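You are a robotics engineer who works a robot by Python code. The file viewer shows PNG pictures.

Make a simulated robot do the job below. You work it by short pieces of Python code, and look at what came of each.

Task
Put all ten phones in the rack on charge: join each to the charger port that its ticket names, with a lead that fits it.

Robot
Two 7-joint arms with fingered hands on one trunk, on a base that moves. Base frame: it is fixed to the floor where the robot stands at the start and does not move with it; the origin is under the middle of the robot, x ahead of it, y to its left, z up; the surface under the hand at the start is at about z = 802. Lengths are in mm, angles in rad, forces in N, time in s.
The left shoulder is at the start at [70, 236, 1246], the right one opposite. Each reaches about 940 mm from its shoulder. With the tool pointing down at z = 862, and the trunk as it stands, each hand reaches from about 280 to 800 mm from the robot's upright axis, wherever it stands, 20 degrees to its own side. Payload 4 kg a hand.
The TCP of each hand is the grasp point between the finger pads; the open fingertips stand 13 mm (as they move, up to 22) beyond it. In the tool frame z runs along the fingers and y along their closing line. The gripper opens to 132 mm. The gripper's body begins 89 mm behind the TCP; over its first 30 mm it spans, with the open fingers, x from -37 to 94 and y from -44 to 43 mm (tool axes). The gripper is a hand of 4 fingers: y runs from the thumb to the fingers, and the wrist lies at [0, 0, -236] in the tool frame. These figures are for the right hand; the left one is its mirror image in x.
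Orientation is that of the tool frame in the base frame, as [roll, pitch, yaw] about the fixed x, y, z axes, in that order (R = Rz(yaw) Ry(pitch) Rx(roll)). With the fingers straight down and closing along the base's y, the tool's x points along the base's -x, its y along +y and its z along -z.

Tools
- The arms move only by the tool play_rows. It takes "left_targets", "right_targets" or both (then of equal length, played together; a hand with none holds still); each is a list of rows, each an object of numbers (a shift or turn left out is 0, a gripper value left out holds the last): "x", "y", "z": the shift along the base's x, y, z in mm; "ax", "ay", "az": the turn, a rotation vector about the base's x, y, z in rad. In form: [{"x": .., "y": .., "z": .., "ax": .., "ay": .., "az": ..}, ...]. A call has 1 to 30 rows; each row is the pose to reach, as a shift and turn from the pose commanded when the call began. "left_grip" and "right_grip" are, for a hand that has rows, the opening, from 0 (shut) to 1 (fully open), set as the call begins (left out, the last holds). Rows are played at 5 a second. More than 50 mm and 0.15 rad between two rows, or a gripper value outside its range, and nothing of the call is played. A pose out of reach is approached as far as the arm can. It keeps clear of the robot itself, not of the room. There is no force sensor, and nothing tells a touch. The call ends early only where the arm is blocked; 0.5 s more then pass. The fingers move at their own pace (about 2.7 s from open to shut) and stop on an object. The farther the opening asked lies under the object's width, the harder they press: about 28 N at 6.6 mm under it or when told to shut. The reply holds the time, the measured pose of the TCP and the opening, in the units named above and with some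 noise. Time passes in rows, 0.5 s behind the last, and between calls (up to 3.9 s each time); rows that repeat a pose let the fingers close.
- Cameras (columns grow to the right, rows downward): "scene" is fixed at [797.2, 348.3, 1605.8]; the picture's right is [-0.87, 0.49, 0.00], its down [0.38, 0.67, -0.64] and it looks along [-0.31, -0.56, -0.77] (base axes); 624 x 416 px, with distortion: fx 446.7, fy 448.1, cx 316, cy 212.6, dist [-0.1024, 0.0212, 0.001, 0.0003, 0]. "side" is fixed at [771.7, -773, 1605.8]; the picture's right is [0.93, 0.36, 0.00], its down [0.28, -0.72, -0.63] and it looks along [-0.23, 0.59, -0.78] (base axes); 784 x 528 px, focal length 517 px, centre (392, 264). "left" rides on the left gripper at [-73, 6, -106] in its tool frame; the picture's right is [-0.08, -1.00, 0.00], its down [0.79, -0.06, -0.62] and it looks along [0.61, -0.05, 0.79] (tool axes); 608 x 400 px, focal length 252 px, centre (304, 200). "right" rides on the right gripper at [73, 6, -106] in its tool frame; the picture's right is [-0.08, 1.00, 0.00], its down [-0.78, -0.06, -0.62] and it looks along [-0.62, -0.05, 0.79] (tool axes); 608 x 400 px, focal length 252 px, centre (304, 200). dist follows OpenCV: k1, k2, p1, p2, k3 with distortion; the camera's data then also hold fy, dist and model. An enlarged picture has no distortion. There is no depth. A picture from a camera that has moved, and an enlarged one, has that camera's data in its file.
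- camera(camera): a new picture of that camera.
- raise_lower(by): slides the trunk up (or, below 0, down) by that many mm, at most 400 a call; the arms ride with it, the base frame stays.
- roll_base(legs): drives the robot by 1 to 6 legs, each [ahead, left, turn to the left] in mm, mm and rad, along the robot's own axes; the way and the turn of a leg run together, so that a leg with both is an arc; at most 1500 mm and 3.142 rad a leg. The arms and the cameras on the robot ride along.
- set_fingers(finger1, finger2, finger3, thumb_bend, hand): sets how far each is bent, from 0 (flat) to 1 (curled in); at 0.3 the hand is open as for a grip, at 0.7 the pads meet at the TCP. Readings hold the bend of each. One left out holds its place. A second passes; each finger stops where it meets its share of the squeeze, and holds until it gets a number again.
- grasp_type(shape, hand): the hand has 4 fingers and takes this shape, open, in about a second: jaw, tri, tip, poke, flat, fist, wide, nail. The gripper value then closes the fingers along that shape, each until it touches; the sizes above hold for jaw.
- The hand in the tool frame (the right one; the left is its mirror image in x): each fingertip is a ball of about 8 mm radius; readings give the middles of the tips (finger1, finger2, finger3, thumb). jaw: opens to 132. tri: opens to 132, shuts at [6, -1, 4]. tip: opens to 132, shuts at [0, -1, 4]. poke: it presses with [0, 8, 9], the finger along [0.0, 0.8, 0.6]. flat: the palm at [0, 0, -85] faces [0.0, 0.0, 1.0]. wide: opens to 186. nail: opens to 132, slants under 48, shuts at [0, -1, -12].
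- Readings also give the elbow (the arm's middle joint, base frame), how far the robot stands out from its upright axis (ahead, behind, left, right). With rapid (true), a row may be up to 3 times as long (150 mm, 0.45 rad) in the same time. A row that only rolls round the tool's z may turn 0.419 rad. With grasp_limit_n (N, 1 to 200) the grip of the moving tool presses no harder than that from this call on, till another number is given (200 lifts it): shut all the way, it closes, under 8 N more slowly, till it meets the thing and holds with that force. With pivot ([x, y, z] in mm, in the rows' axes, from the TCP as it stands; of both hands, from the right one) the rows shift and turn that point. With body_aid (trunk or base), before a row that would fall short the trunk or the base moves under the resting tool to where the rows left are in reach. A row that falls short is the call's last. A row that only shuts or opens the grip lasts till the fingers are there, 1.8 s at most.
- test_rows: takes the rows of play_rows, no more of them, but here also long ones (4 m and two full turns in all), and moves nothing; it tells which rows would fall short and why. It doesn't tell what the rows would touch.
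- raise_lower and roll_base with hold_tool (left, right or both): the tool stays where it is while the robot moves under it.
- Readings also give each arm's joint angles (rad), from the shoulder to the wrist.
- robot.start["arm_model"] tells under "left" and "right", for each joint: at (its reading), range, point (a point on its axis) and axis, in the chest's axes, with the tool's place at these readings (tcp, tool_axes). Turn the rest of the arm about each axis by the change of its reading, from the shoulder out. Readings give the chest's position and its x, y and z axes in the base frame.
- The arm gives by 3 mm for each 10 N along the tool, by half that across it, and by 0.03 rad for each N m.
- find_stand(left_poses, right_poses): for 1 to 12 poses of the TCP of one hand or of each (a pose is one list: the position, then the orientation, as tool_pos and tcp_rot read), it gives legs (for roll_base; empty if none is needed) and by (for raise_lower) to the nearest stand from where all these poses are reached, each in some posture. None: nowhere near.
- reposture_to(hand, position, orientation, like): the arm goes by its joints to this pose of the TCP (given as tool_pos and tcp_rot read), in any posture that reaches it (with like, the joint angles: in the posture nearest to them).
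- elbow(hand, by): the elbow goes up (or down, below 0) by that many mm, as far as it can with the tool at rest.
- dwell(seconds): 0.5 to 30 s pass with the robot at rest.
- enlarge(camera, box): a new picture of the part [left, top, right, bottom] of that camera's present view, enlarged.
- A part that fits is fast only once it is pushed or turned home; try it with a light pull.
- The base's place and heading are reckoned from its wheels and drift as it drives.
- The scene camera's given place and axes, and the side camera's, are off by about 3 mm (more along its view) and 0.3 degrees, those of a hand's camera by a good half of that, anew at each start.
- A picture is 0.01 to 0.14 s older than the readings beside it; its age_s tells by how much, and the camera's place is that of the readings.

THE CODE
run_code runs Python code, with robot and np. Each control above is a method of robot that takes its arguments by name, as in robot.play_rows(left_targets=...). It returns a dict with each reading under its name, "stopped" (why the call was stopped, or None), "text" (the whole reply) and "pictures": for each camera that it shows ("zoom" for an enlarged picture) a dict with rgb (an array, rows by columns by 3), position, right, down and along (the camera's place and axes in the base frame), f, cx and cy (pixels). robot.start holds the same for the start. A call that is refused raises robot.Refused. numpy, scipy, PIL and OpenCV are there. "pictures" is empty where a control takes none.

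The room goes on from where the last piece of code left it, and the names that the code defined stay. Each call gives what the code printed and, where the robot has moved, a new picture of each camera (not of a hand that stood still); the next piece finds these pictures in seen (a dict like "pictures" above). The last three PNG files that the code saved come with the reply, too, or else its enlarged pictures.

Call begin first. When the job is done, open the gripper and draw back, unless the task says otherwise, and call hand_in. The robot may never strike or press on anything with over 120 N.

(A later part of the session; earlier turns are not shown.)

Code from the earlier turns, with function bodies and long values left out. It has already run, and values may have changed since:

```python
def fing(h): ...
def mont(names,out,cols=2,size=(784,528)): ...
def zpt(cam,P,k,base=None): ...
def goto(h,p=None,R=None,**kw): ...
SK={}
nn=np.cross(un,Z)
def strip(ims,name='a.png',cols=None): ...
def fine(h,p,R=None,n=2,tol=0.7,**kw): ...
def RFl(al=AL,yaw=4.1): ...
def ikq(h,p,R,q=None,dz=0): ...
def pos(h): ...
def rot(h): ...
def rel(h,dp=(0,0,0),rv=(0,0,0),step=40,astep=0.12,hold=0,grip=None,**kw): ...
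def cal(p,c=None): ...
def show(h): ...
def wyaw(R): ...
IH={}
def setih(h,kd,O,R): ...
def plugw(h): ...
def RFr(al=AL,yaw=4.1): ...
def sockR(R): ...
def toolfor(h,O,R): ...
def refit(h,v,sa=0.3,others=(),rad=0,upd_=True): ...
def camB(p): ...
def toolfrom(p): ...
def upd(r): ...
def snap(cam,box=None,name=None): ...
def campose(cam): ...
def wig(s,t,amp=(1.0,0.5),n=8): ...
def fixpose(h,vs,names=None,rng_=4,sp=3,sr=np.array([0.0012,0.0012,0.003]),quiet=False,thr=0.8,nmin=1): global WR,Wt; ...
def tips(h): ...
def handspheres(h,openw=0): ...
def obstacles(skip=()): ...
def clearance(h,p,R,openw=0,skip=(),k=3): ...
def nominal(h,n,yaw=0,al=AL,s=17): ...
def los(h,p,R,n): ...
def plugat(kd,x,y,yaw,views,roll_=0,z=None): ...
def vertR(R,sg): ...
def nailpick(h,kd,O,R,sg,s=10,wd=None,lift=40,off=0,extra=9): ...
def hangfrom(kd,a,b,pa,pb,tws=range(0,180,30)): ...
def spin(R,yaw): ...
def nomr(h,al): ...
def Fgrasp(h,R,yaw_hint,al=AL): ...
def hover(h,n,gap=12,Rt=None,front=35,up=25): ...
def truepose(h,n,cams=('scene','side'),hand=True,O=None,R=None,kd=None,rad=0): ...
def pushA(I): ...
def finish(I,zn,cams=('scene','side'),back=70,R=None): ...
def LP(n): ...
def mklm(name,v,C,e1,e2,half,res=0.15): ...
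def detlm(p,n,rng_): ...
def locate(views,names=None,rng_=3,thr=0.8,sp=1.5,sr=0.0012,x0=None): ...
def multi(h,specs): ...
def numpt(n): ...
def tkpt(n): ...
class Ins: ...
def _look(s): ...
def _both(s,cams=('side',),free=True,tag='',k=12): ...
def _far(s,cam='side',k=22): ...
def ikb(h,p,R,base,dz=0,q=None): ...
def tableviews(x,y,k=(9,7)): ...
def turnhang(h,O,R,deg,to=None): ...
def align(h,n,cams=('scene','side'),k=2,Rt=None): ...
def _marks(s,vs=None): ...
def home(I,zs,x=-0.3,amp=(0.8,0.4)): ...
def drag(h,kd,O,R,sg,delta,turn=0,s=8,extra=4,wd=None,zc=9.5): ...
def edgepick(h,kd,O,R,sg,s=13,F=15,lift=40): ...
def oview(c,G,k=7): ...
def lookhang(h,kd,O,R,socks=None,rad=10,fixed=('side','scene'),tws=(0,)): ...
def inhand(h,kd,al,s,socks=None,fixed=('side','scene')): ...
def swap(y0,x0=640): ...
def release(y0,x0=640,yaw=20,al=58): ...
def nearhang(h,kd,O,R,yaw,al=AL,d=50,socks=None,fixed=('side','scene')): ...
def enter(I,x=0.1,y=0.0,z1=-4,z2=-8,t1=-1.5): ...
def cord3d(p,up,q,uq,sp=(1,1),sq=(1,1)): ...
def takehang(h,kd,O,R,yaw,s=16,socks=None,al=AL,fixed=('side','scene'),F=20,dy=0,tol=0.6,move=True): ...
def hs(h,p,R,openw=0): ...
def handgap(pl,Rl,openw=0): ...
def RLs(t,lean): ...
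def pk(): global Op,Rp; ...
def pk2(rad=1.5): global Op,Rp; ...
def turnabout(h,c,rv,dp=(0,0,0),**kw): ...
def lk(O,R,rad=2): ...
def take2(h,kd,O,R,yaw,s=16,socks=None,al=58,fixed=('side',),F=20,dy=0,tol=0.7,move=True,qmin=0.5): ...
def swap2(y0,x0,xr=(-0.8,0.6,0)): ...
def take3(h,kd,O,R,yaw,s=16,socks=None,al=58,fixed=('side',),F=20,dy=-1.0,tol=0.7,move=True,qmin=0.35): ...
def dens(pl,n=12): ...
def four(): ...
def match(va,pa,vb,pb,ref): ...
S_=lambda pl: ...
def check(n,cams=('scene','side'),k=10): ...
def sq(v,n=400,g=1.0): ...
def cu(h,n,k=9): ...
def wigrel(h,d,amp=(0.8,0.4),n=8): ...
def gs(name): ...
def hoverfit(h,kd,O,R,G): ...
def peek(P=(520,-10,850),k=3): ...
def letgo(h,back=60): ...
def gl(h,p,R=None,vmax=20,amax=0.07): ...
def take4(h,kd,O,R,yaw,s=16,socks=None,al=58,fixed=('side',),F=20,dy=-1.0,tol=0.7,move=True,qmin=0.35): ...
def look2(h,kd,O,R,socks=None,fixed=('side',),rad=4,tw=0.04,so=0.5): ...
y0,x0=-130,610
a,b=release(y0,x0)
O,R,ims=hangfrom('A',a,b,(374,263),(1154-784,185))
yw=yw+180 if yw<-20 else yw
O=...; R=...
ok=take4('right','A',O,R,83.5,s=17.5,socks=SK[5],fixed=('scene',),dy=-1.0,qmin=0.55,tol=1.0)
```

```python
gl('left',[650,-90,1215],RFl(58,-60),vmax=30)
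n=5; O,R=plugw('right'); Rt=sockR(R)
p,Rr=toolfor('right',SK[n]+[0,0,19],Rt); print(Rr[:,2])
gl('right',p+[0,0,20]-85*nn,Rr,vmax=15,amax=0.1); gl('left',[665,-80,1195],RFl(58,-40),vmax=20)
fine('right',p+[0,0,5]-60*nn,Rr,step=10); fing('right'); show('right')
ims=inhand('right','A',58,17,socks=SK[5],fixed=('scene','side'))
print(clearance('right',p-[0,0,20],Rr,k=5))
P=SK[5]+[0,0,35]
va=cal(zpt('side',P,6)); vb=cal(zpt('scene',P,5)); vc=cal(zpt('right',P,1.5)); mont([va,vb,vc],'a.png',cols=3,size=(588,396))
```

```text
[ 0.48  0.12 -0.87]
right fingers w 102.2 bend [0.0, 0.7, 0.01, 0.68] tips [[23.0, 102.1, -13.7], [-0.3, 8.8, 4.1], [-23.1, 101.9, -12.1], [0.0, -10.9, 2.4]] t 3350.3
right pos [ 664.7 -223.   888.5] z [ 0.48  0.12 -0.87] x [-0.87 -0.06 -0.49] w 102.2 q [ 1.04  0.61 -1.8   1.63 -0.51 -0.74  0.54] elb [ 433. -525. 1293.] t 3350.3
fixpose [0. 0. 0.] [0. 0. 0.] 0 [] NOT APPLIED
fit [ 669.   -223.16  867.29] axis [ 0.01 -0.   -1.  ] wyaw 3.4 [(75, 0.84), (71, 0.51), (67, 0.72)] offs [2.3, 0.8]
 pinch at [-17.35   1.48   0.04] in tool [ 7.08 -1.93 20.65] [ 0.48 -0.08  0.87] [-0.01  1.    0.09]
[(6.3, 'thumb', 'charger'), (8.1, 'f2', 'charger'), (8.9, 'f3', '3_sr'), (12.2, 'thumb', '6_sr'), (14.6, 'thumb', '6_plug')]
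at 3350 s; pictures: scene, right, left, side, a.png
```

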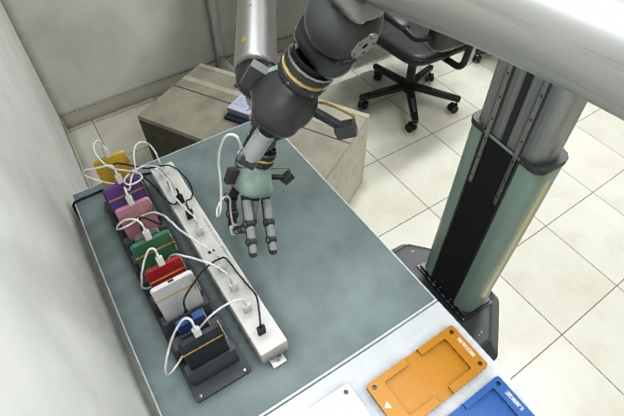

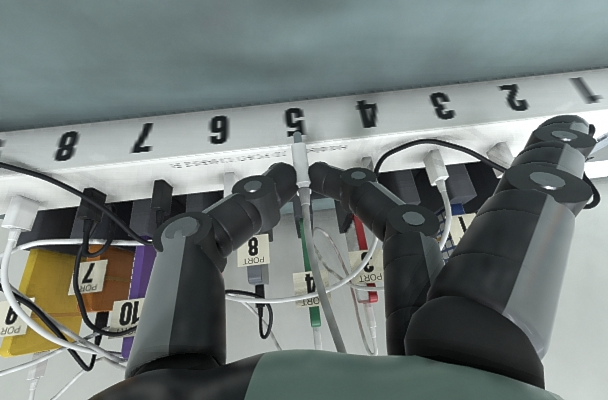

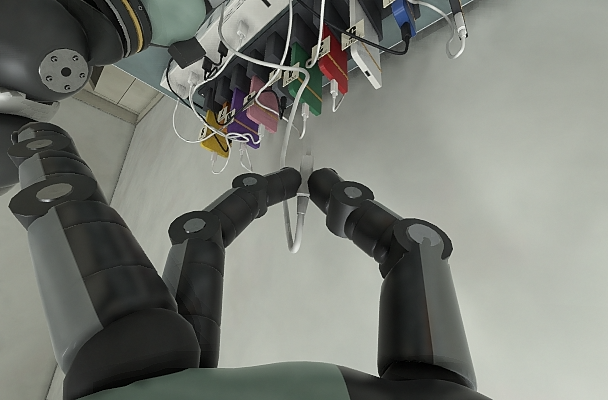

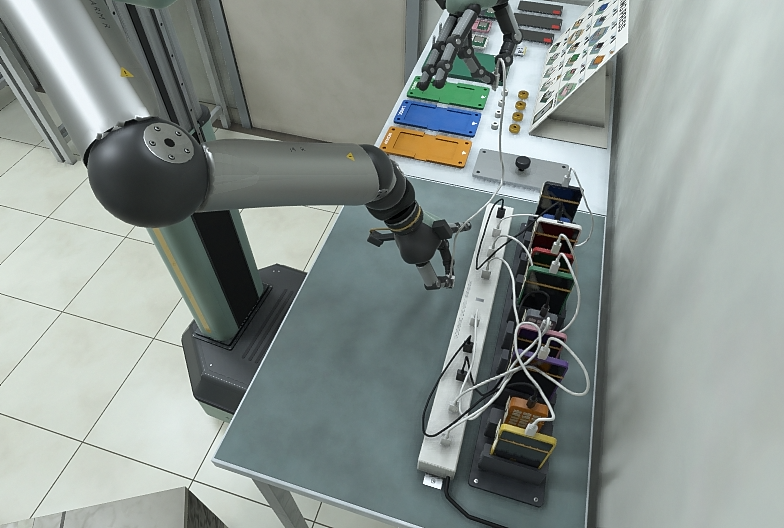

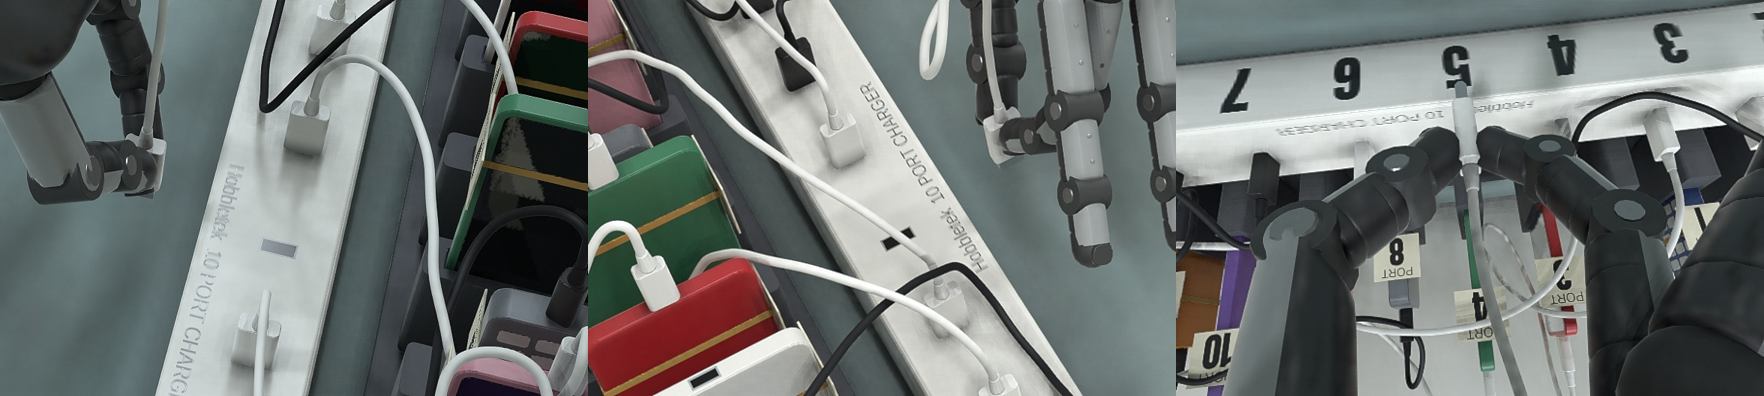

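```python
O,R=plugw('right'); p,Rr=toolfor('right',SK[5]+[0,0,21],sockR(R))
goto('right',p+[0,0,12]-20*nn,Rr,step=10); goto('right',p+[0,0,8],Rr,step=6); fine('right',p,Rr,step=6)
ih0=IH['right']; I=align('right',5,cams=('scene',)); print(ih0[1],IH['right'][1]); I.close(7); strip(I.first+I.ims[-2:])
```

```text
fixpose [0.33 0.16 0.42] [ 0. -0.  0.] 0.06 [5, 5] 
marks ['n4', 'n5', 'n6']
tip [-0.26 -0.66  9.38] front [-0.26 -0.64 18.37] tilt [ 0.  -0.1 -0.2] [(75, 0.81), (73, 0.47)]
start tip [-0.19 -0.6   9.3 ] cmd [-0.19 -0.6   9.3 ] tilt [ 0.8  0.1 -0.4] slip [ 0.1  0.1 -0. ] [ 0.1 -0.2 -0.8] [(76, 0.82)]
hover tip [ 0.2  -0.06  3.78] cmd [ 0.1  -0.03  3.69] tilt [ 1.8 -0.1 -0.2] slip [-0.2 -0.1 -0. ] [-0.1  0.2 -1. ] [(74, 0.86)]
hover tip [-0.17 -0.25  2.84] cmd [-0.06 -0.08  3.08] tilt [ 2.4  0.1 -0.2] slip [-0. -0.  0.] [-0.  -0.2 -0.6] [(74, 0.92)]
[ 7.08 -1.93 20.65] [ 7.46 -2.05 21.82]
at 3356 s; pictures: scene, right, side, a.png
```

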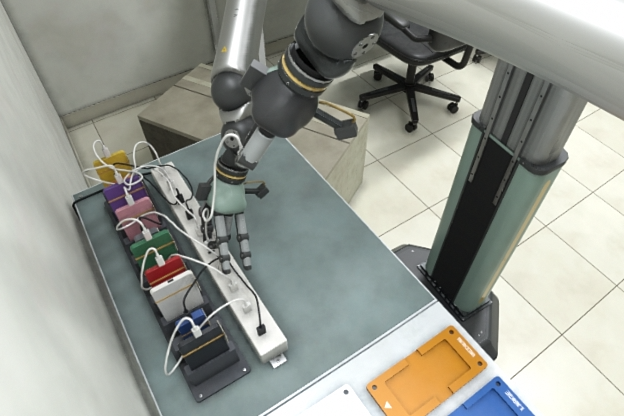

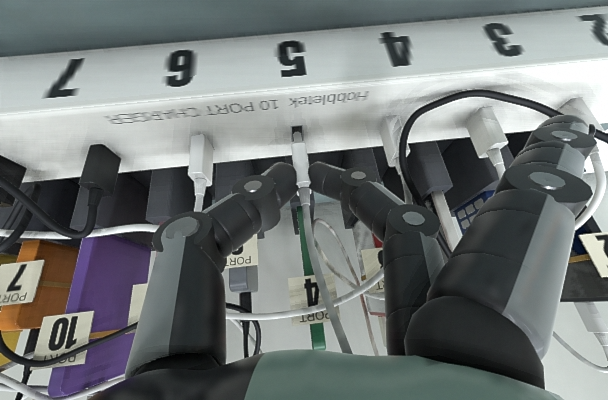

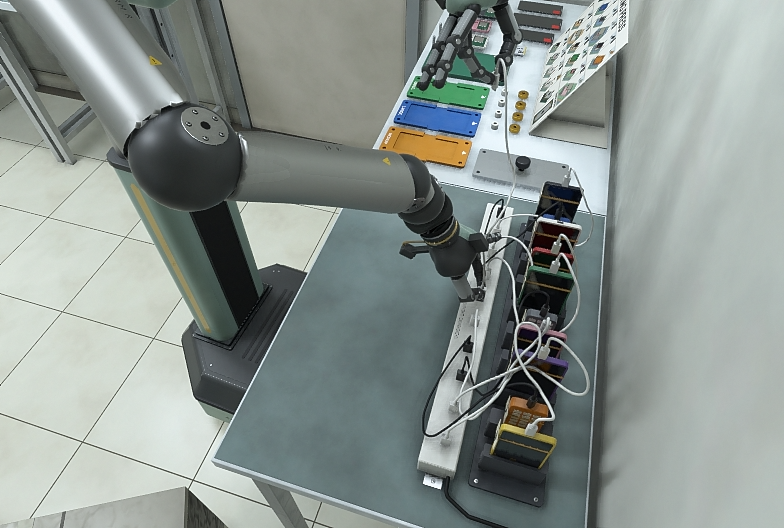

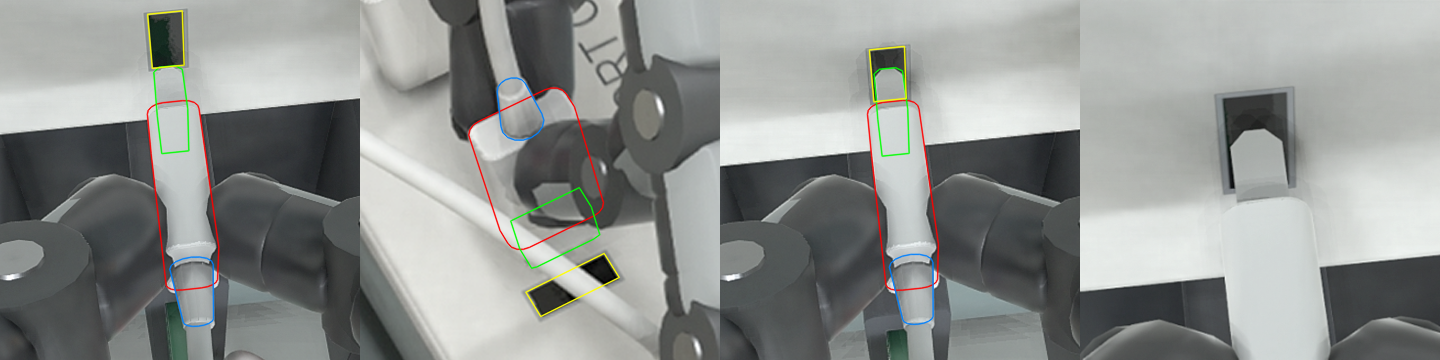

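```python
O,R,ims=truepose('right',5,cams=('side',),rad=1.5); print(rot('right').T@(O-pos('right')),rot('right').T@R[:,0],IH['right'][1]); strip(ims)
```

```text
fixpose [0. 0. 0.] [0. 0. 0.] 0 [] NOT APPLIED
tip [-0.4  -0.25  3.03] front [-0.44 -0.25 12.03] tilt [ 0.3  0.  -0.2] [(76, 0.88), (60, 0.68)]
[ 7.27 -2.03 21.7 ] [ 0.48 -0.08  0.87] [ 7.46 -2.05 21.82]
at 3356 s; pictures: a.png
```

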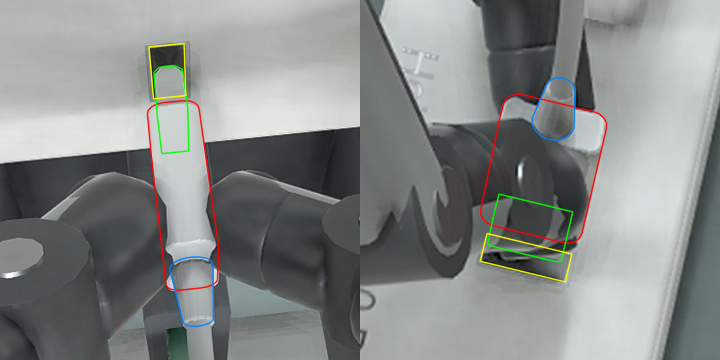

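```python
setih('right','A',O,R); e=enter(I,x=0.1)
```

```text
enter tip [ 0.36  0.04 -1.9 ] cmd [ 0.1  0.  -4. ] tilt [ 1.  -1.3  0.1] slip [-0.8 -0.5 -0.4] [-0.4  1.3 -0.7] [(76, 0.82)]
push tip [ 0.64  0.1  -3.77] cmd [-0.1  0.  -8. ] tilt [ 1.1 -1.3  0.4] slip [-0.1 -0.   0.1] [-0.2  0.1 -0. ] [(75, 0.84)]
at 3360 s; pictures: scene, right, side, a.png
```

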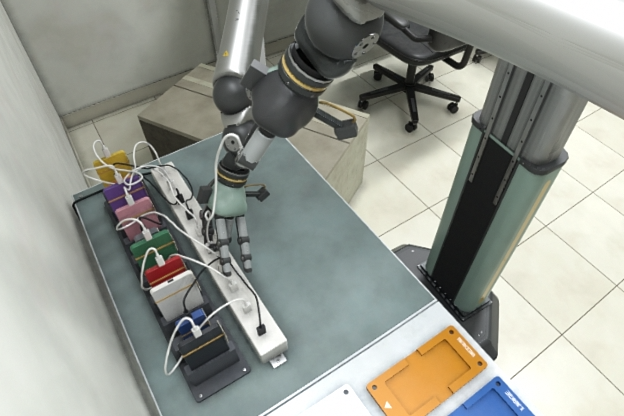

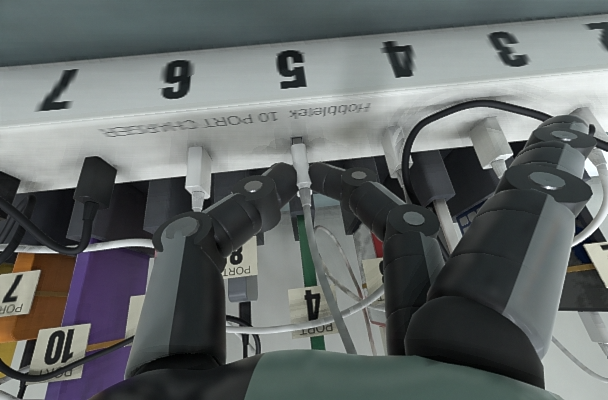

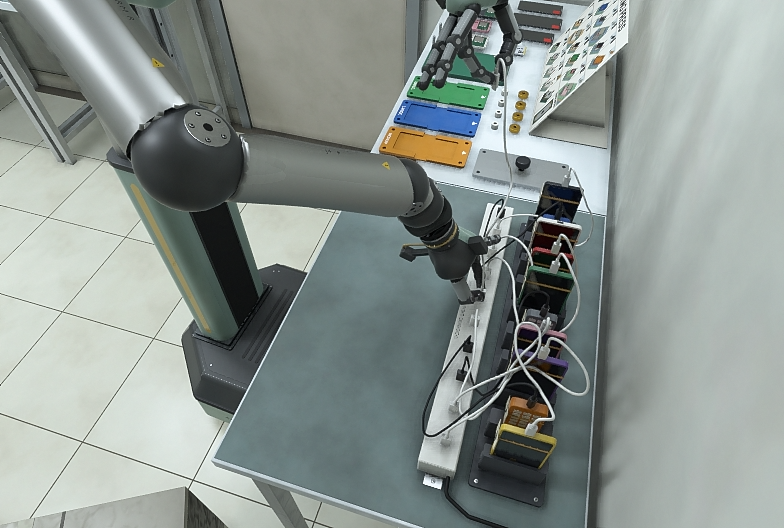

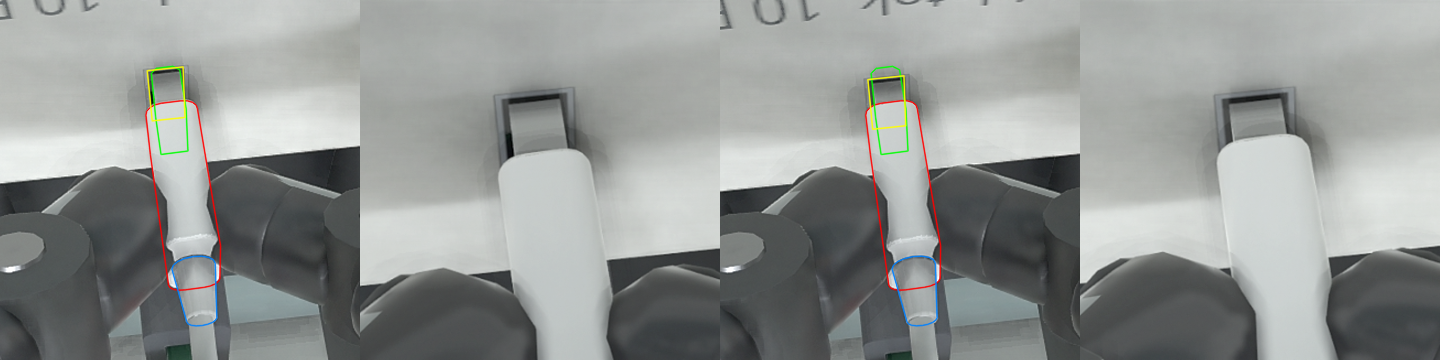

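```python
I.ims=[]; es=home(I,(-12,-15.5,-18),x=-0.3); strip(I.ims[1::2]+[I.ims[-2]]); fing('right')
```

```text
push tip [ 0.96  0.13 -4.89] cmd [ -0.3   0.  -12. ] tilt [ 1.5 -2.   0.2] slip [-0.3 -0.2 -0.1] [ 0.2  0.8 -0.1] [(74, 0.77)]
push tip [ 1.24 -0.03 -9.13] cmd [ -0.3   0.  -15.5] tilt [ 1.5 -1.5 -0.1] slip [0.  0.  0.2] [ 0.3 -0.5 -0.1] [(73, 0.67)]
push tip [ 1.84 -0.01 -9.6 ] cmd [ -0.3   0.  -18. ] tilt [ 1.7 -1.8 -0.2] slip [-0.1 -0.1 -0.1] [-0.   0.3 -0.1] [(75, 0.69)]
right fingers w 101.6 bend [0.0, 0.7, 0.0, 0.68] tips [[23.0, 102.1, -13.7], [-0.3, 8.8, 4.1], [-21.9, 102.6, -11.3], [0.6, -10.3, 2.6]] t 3366.7
at 3367 s; pictures: scene, right, side, a.png
```

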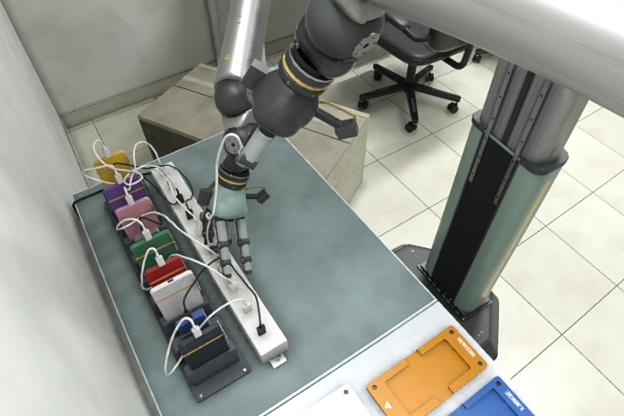

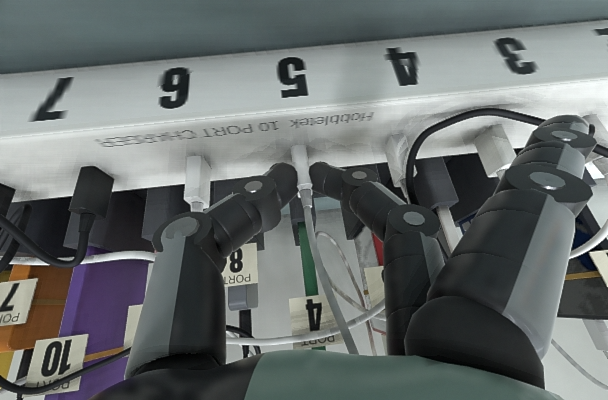

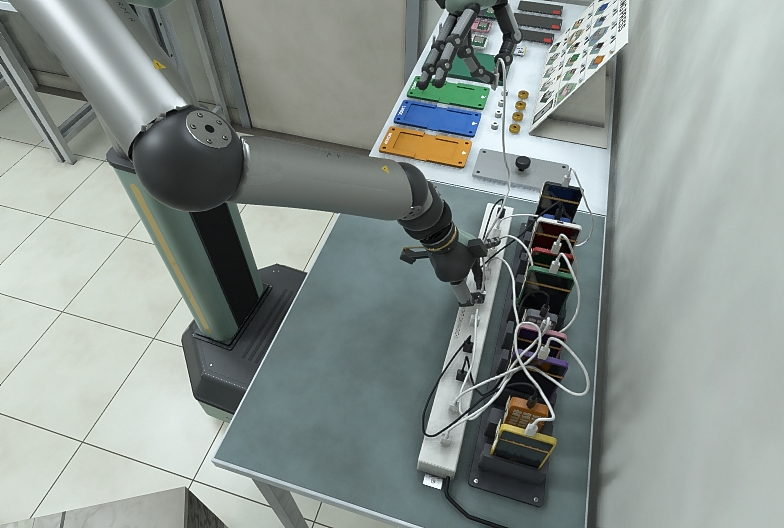

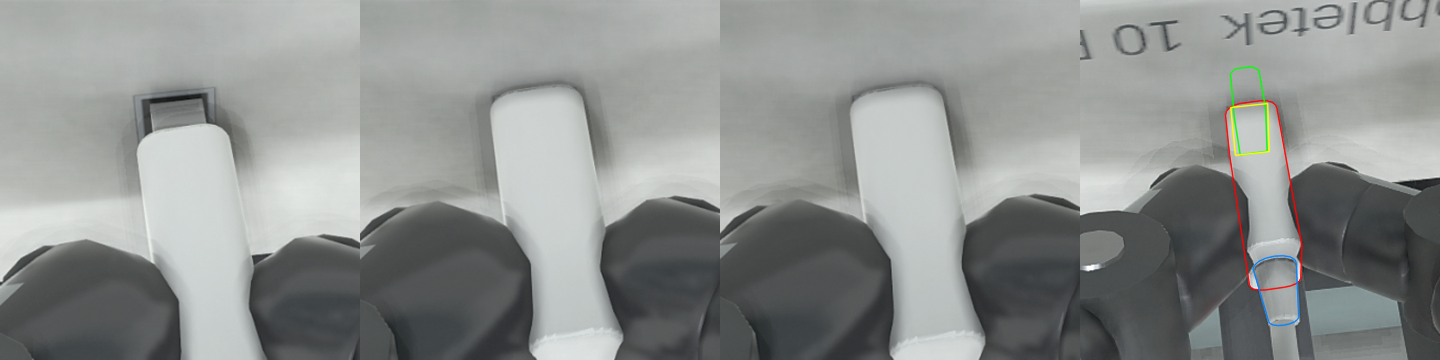

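```python
O=finish(I,-10,cams=('scene','side')); show('right')
strip([cu('right',5),cu('right',4),sq(zpt('right',SK[3]+[0,0,6],10),360,1.5),sq(zpt('right',SK[6]+[0,0,6],10),360,1.5)])
```

```text
light pull: hand rose 1.5
right fingers w 115.2 bend [0.0, 0.63, 0.0, 0.62] tips [[23.2, 104.4, -13.9], [-0.2, 20.2, 4.3], [-23.1, 104.2, -13.8], [0.1, -22.7, 3.1]] t 3371.9
fixpose [0. 0. 0.] [0. 0. 0.] 0 [] NOT APPLIED
tip [ 0.19 -0.43 -9.27] front [ 0.11 -0.45 -0.27] tilt [0.5 0.1 0.4] [(110, 0.73), (106, 0.34), (104, 0.64)]
right pos [ 655.5 -237.8  924.1] z [ 0.48  0.13 -0.87] x [-0.87 -0.07 -0.49] w 115.1 q [ 1.09  0.7  -1.76  1.76 -0.6  -0.75  0.58] elb [ 426. -548. 1312.] t 3375.4
at 3375 s; pictures: scene, right, side, a.png
```

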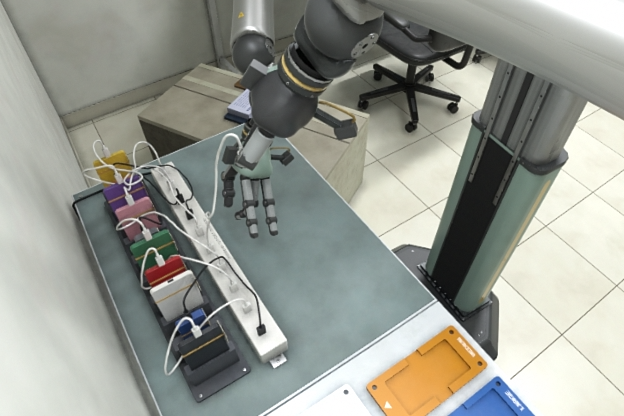

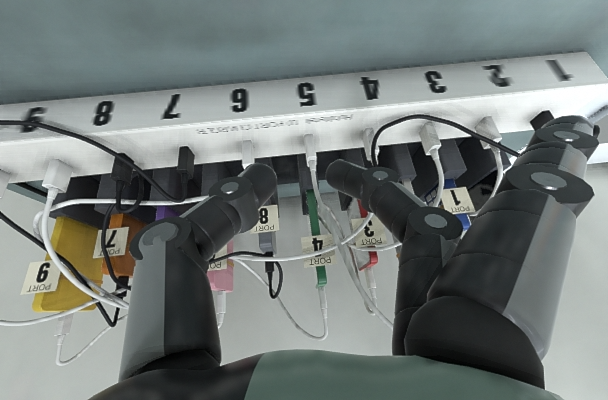

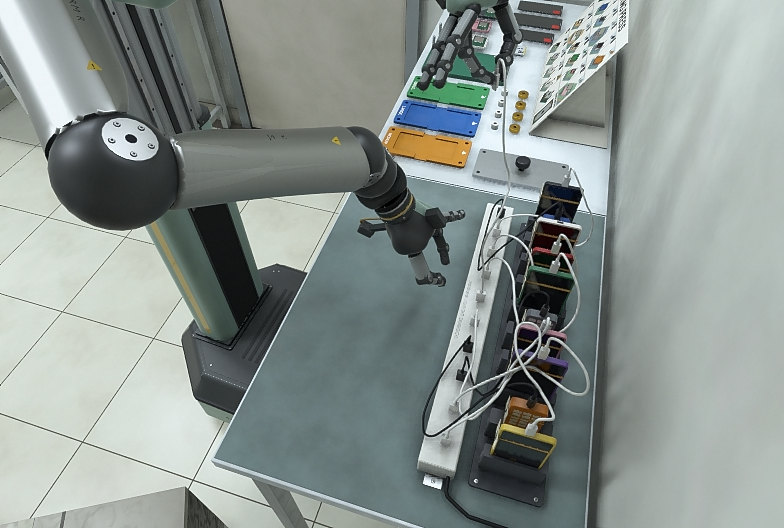

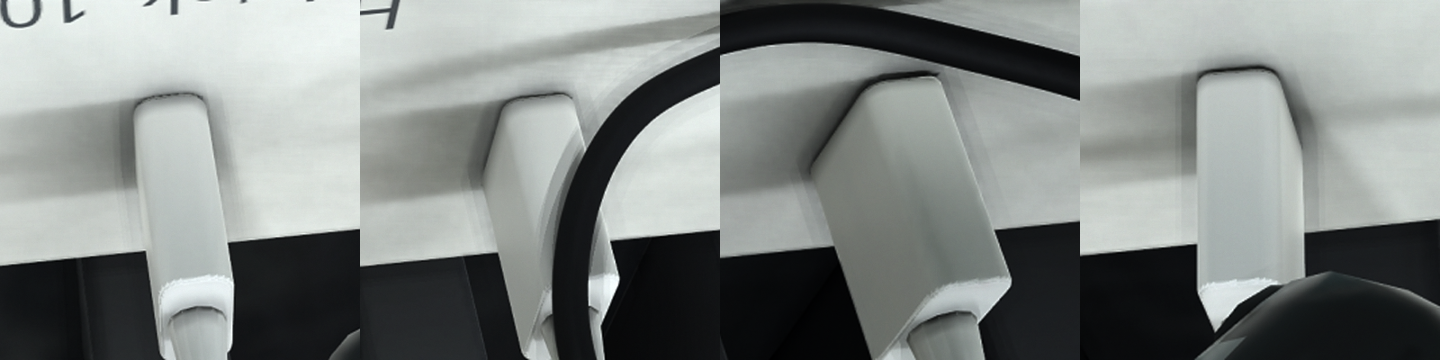

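```python
rel('right',(-60,-50,20),step=25)
goto('right',[500,-450,990],RFr(58,30),step=35,astep=0.12,grip=0.3,grasp_limit_n=200)
n='white'; O,R=plugw('left'); Rt=sockR(R); p,Rr=toolfor('left',SK[n]+[0,0,18],Rt); print(p,ikq('left',p,Rr),clearance('left',p-[0,0,19],Rr,k=6))
gl('left',[760,-120,1160],Rr,vmax=20,amax=0.06)
gl('left',p+[5,-5,80],Rr,vmax=15); show('left')
P=np.array([790,-160,990.]); va=cal(zpt('side',P,2.8)); vb=cal(zpt('scene',P,2.2)); mont([va,vb],'a.png')
```

```text
[ 817.27 -104.24 1004.14] (array([ 1.1 ,  0.18, -1.35,  1.11, -0.87, -0.78,  0.52]), np.float64(0.0), 0.58, array([ 488.,  161., 1302.])) [(7.3, 'thumb', 'white'), (8.0, 'f2', 'white'), (11.3, 'f3', 'green_sr'), (18.9, 'f1', 'green'), (20.9, 'f3', 'green_plug'), (21.9, 'f2', 'red_sr')]
left pos [ 823.9 -108.3 1086.1] z [ 0.53 -0.06 -0.84] x [0.85 0.04 0.53] w 102.6 q [ 1.48  0.18 -1.73  1.23 -1.01 -0.48  0.99] elb [ 524.  153. 1415.] t 3385.3
at 3385 s; pictures: scene, right, left, side, a.png
```

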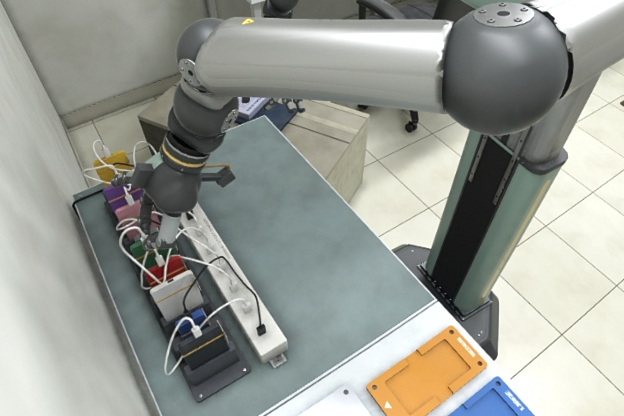

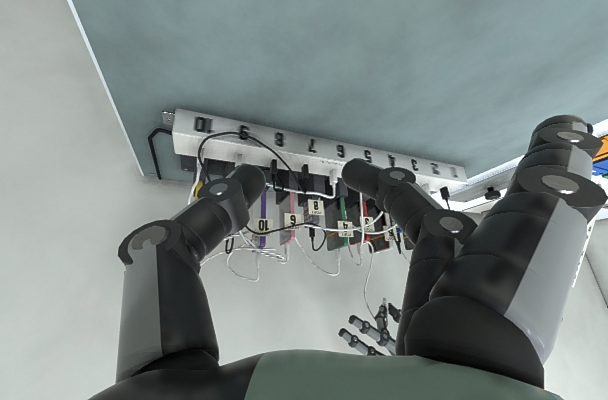

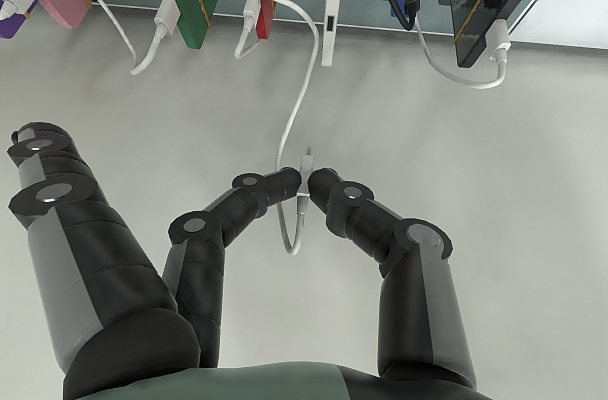

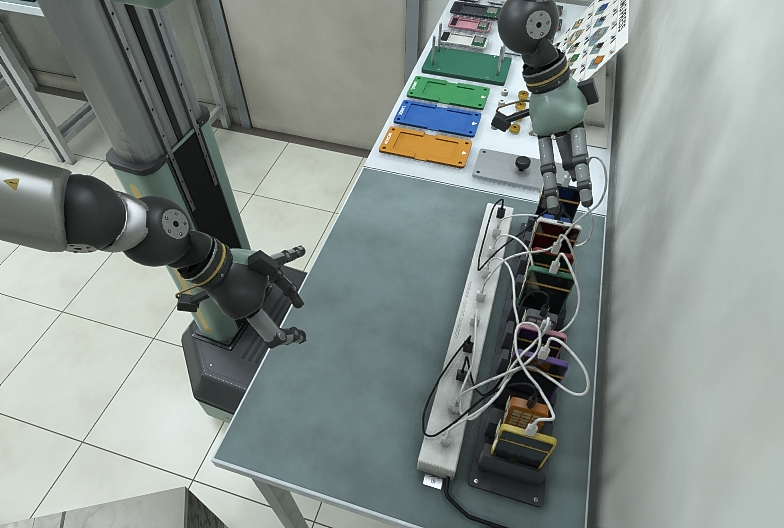

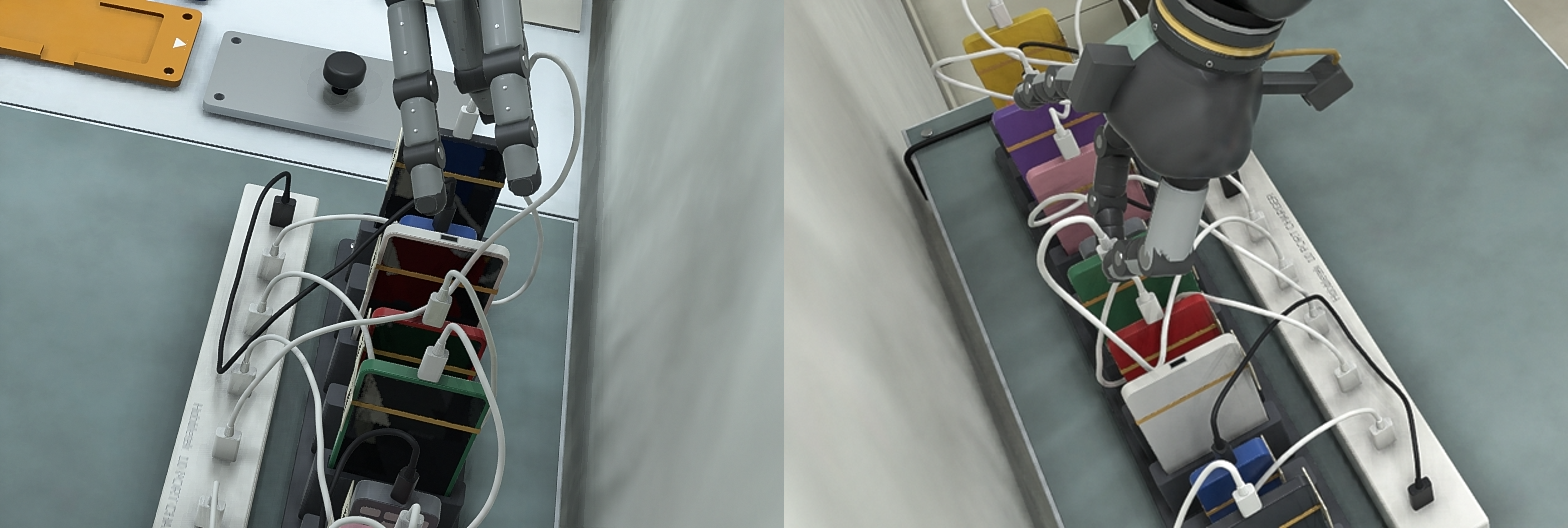

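```python
gl('left',p+[8,-8,35],Rr,vmax=10); a=sq(zpt('left',SK['white']+[0,0,10],1.5),400)
gl('left',p+[2,-3,6],Rr,vmax=8); r=fine('left',p,Rr,step=6); show('left')
P=np.array([810,-140,970.]); strip([a,sq(zpt('left',SK['white']+[0,0,10],1.5),400),sq(zpt('side',P,3.5),400),sq(zpt('scene',P,3.2),400)])
```

```text
left pos [ 815.6 -105.8 1003.6] z [ 0.53 -0.05 -0.85] x [0.85 0.05 0.53] w 102.6 q [ 1.35  0.14 -1.81  1.13 -0.84 -0.51  0.92] elb [ 514.  144. 1372.] t 3390.1
at 3390 s; pictures: scene, left, side, a.png
```

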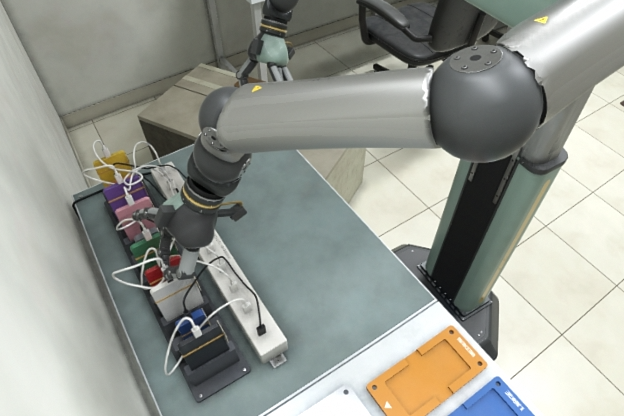

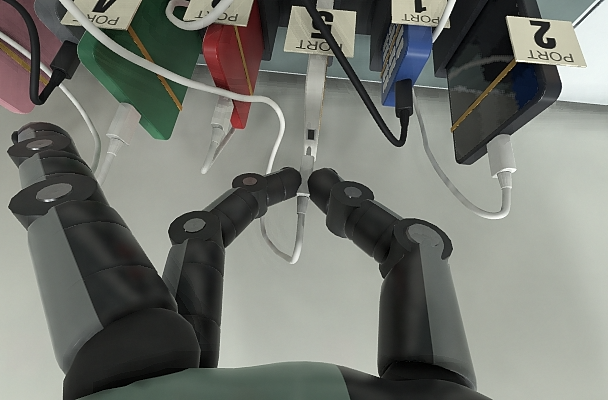

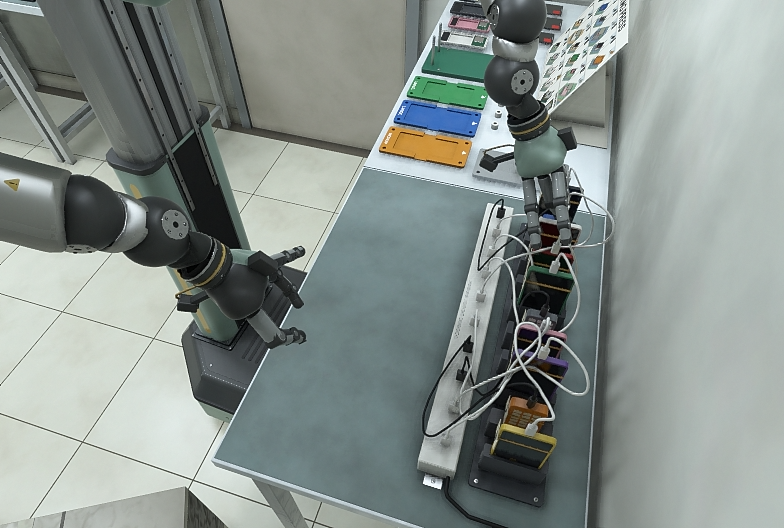

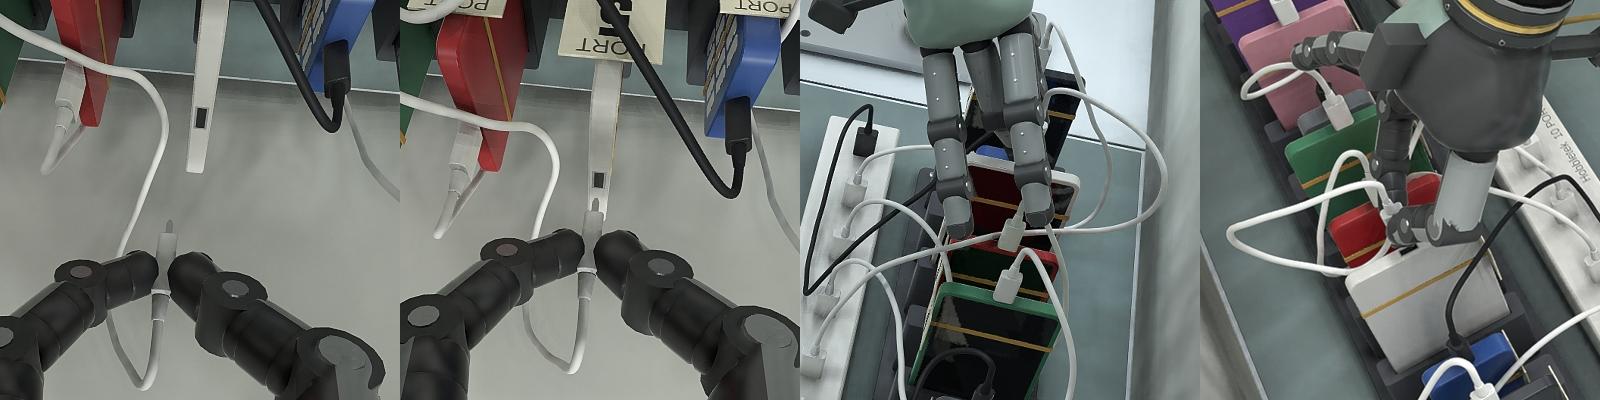

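```python
ih0=IH['left']; I=align('left','white',cams=('scene',)); print(ih0[1],IH['left'][1]); I.close(8); strip(I.first+I.ims[-2:])
```

```text
fixpose [0.3  0.88 0.48] [ 0.  -0.   0.1] 0.09 ['white', 'white'] 
marks ['t']
tip [-1.07  0.11 10.88] front [-0.96  0.09 17.38] tilt [-1.   0.2 -0. ] [(63, 0.86), (39, 0.77)]
start tip [-1.06  0.09 10.93] cmd [-1.06  0.09 10.93] tilt [-1.2  0.2 -0.3] slip [-0.  0.  0.] [ 0.2 -0.  -0.2] [(58, 0.97)]
hover tip [0.19 0.26 2.79] cmd [0.09 0.13 3.19] tilt [-0.7  0.3  0.3] slip [ 0.2 -0.1 -0. ] [-0.5  0.1  0.4] [(64, 0.8)]
hover tip [ 0.06 -0.19  2.89] cmd [ 0.02 -0.06  3.1 ] tilt [-0.5  0.3  0.5] slip [-0.  0.  0.] [-0.3 -0.   0.3] [(63, 0.83)]
[-6.38 -1.2  16.72] [-6.47 -1.19 17.08]
at 3392 s; pictures: scene, left, side, a.png
```

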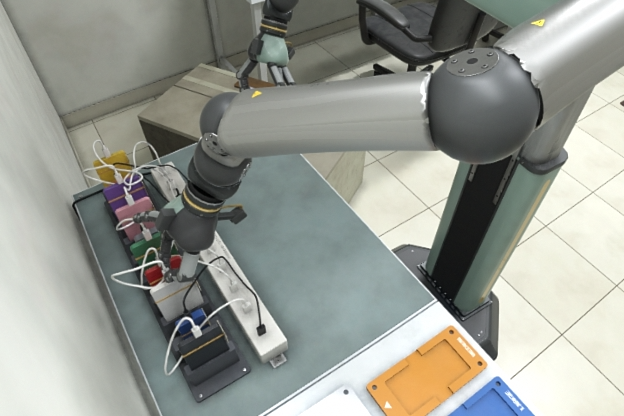

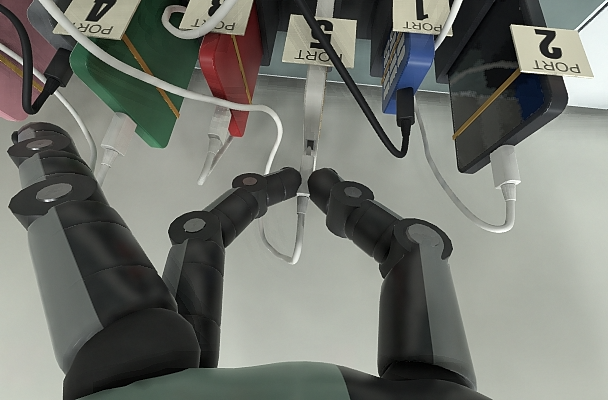

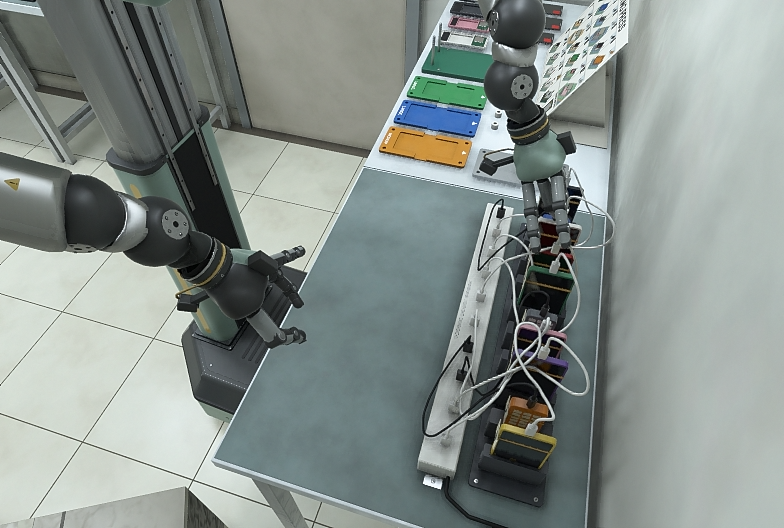

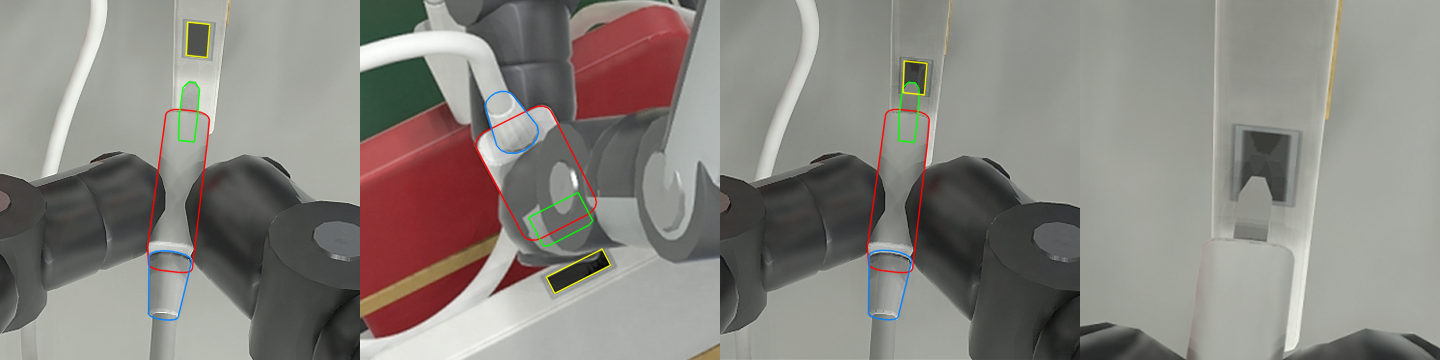

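```python
I.ims=[]
I.wig([0.4,0.0,-3],amp=(0.6,0.3)); e=I.meas(False,'enter'); I.close(8)
I.pics(2)
```

```text
fixpose [0. 0. 0.] [0. 0. 0.] 0 [] NOT APPLIED
enter tip [ 1.69  0.03 -1.04] cmd [ 0.4  0.  -3. ] tilt [-0.3 -0.1  0.7] slip [-0.5  0.3  0.1] [-0.3 -0.2  0.1] [(60, 0.88)]
at 3394 s; pictures: scene, left, side, a.png
```

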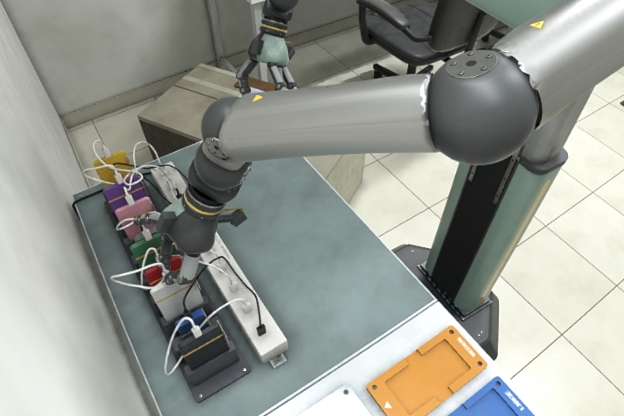

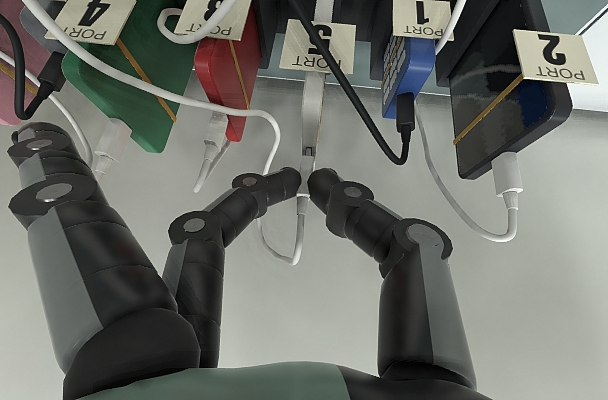

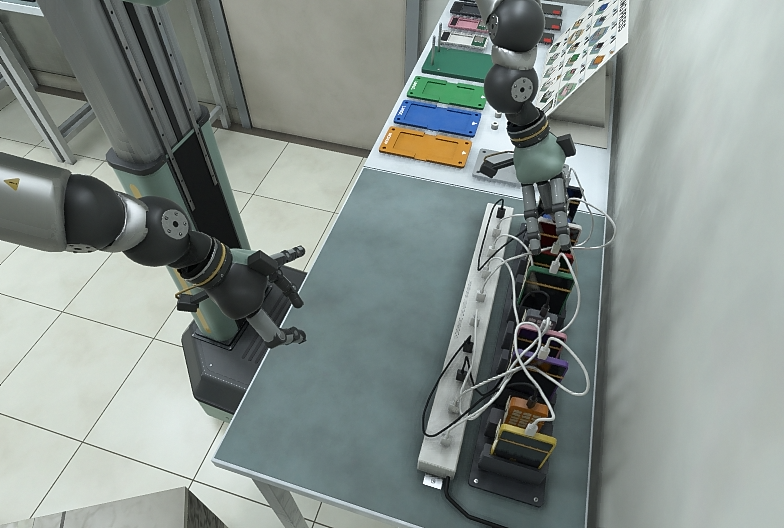

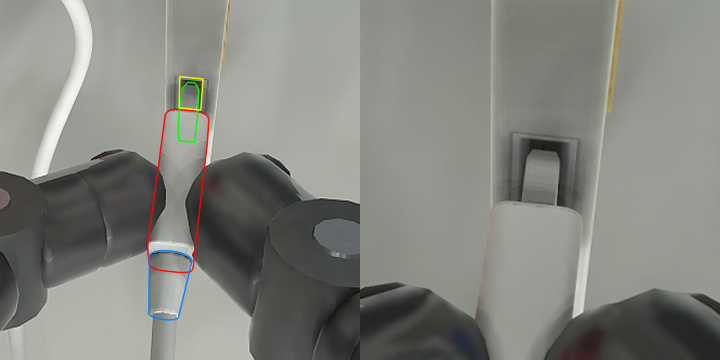

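```python
I.wig([0.0,0.0,-6],amp=(0.7,0.4)); e=I.meas(False,'push'); I.close(8)
I.pics(4)
```

```text
push tip [ 0.65 -0.01 -1.41] cmd [ 0.  0. -6.] tilt [0.2 0.3 0.7] slip [ 0.2 -0.1 -0.1] [0.1 0.4 0.3] [(60, 0.82)]
at 3396 s; pictures: scene, side, a.png
```

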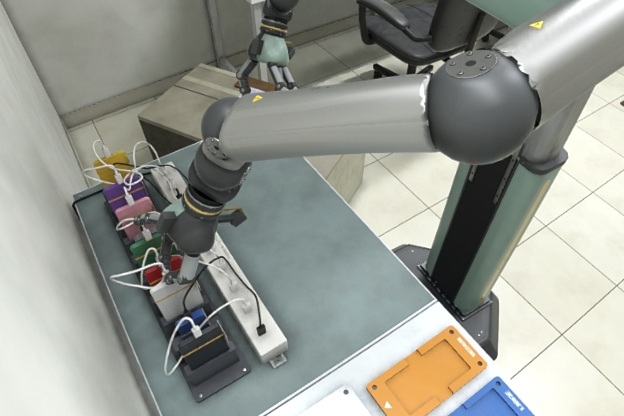

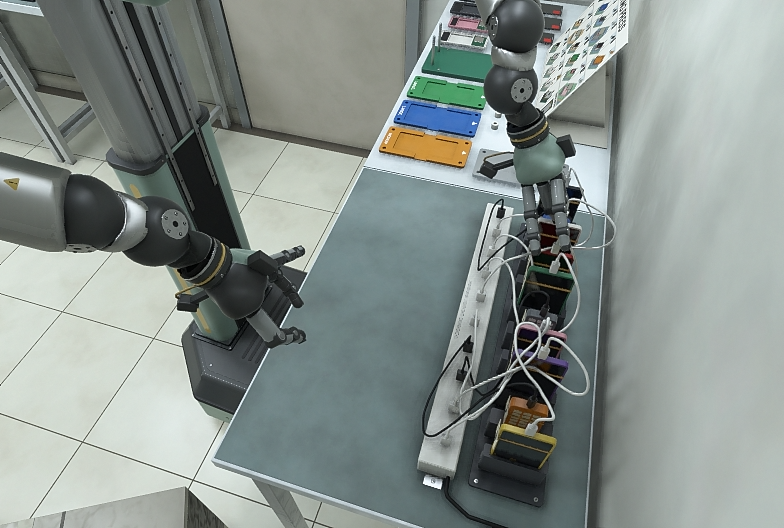

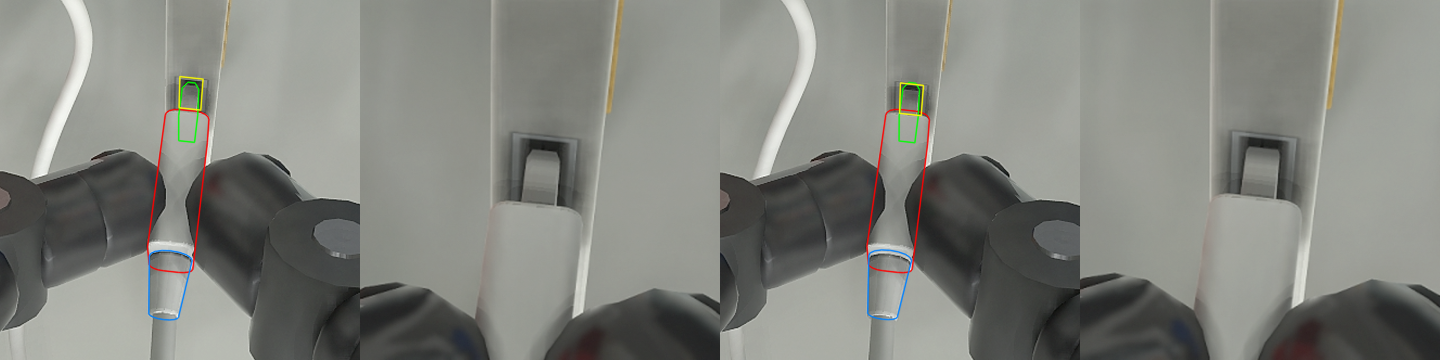

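```python
I.ims=[]
I.to([0.0,0,-0.5],step=2); I.wig([-1.2,0.0,-3],amp=(0.5,0.3)); e=I.meas(False,'enter'); I.close(8)
I.wig([-1.0,0.0,-6],amp=(0.6,0.4)); e=I.meas(False,'push'); I.close(8)
I.pics(4)
```

```text
fixpose [0. 0. 0.] [0. 0. 0.] 0 [] NOT APPLIED
enter tip [-0.6  -0.06 -1.22] cmd [-1.2  0.  -3. ] tilt [-0.   0.1  0.4] slip [-0.3  0.2  0.1] [ 0.3 -0.3 -0. ] [(58, 0.76)]
push tip [ 0.01 -0.02 -1.66] cmd [-1.  0. -6.] tilt [0.5 0.4 0.3] slip [-0.3  0.1 -0.1] [0.1 0.3 0.3] [(59, 0.81)]
at 3401 s; pictures: scene, side, a.png
```

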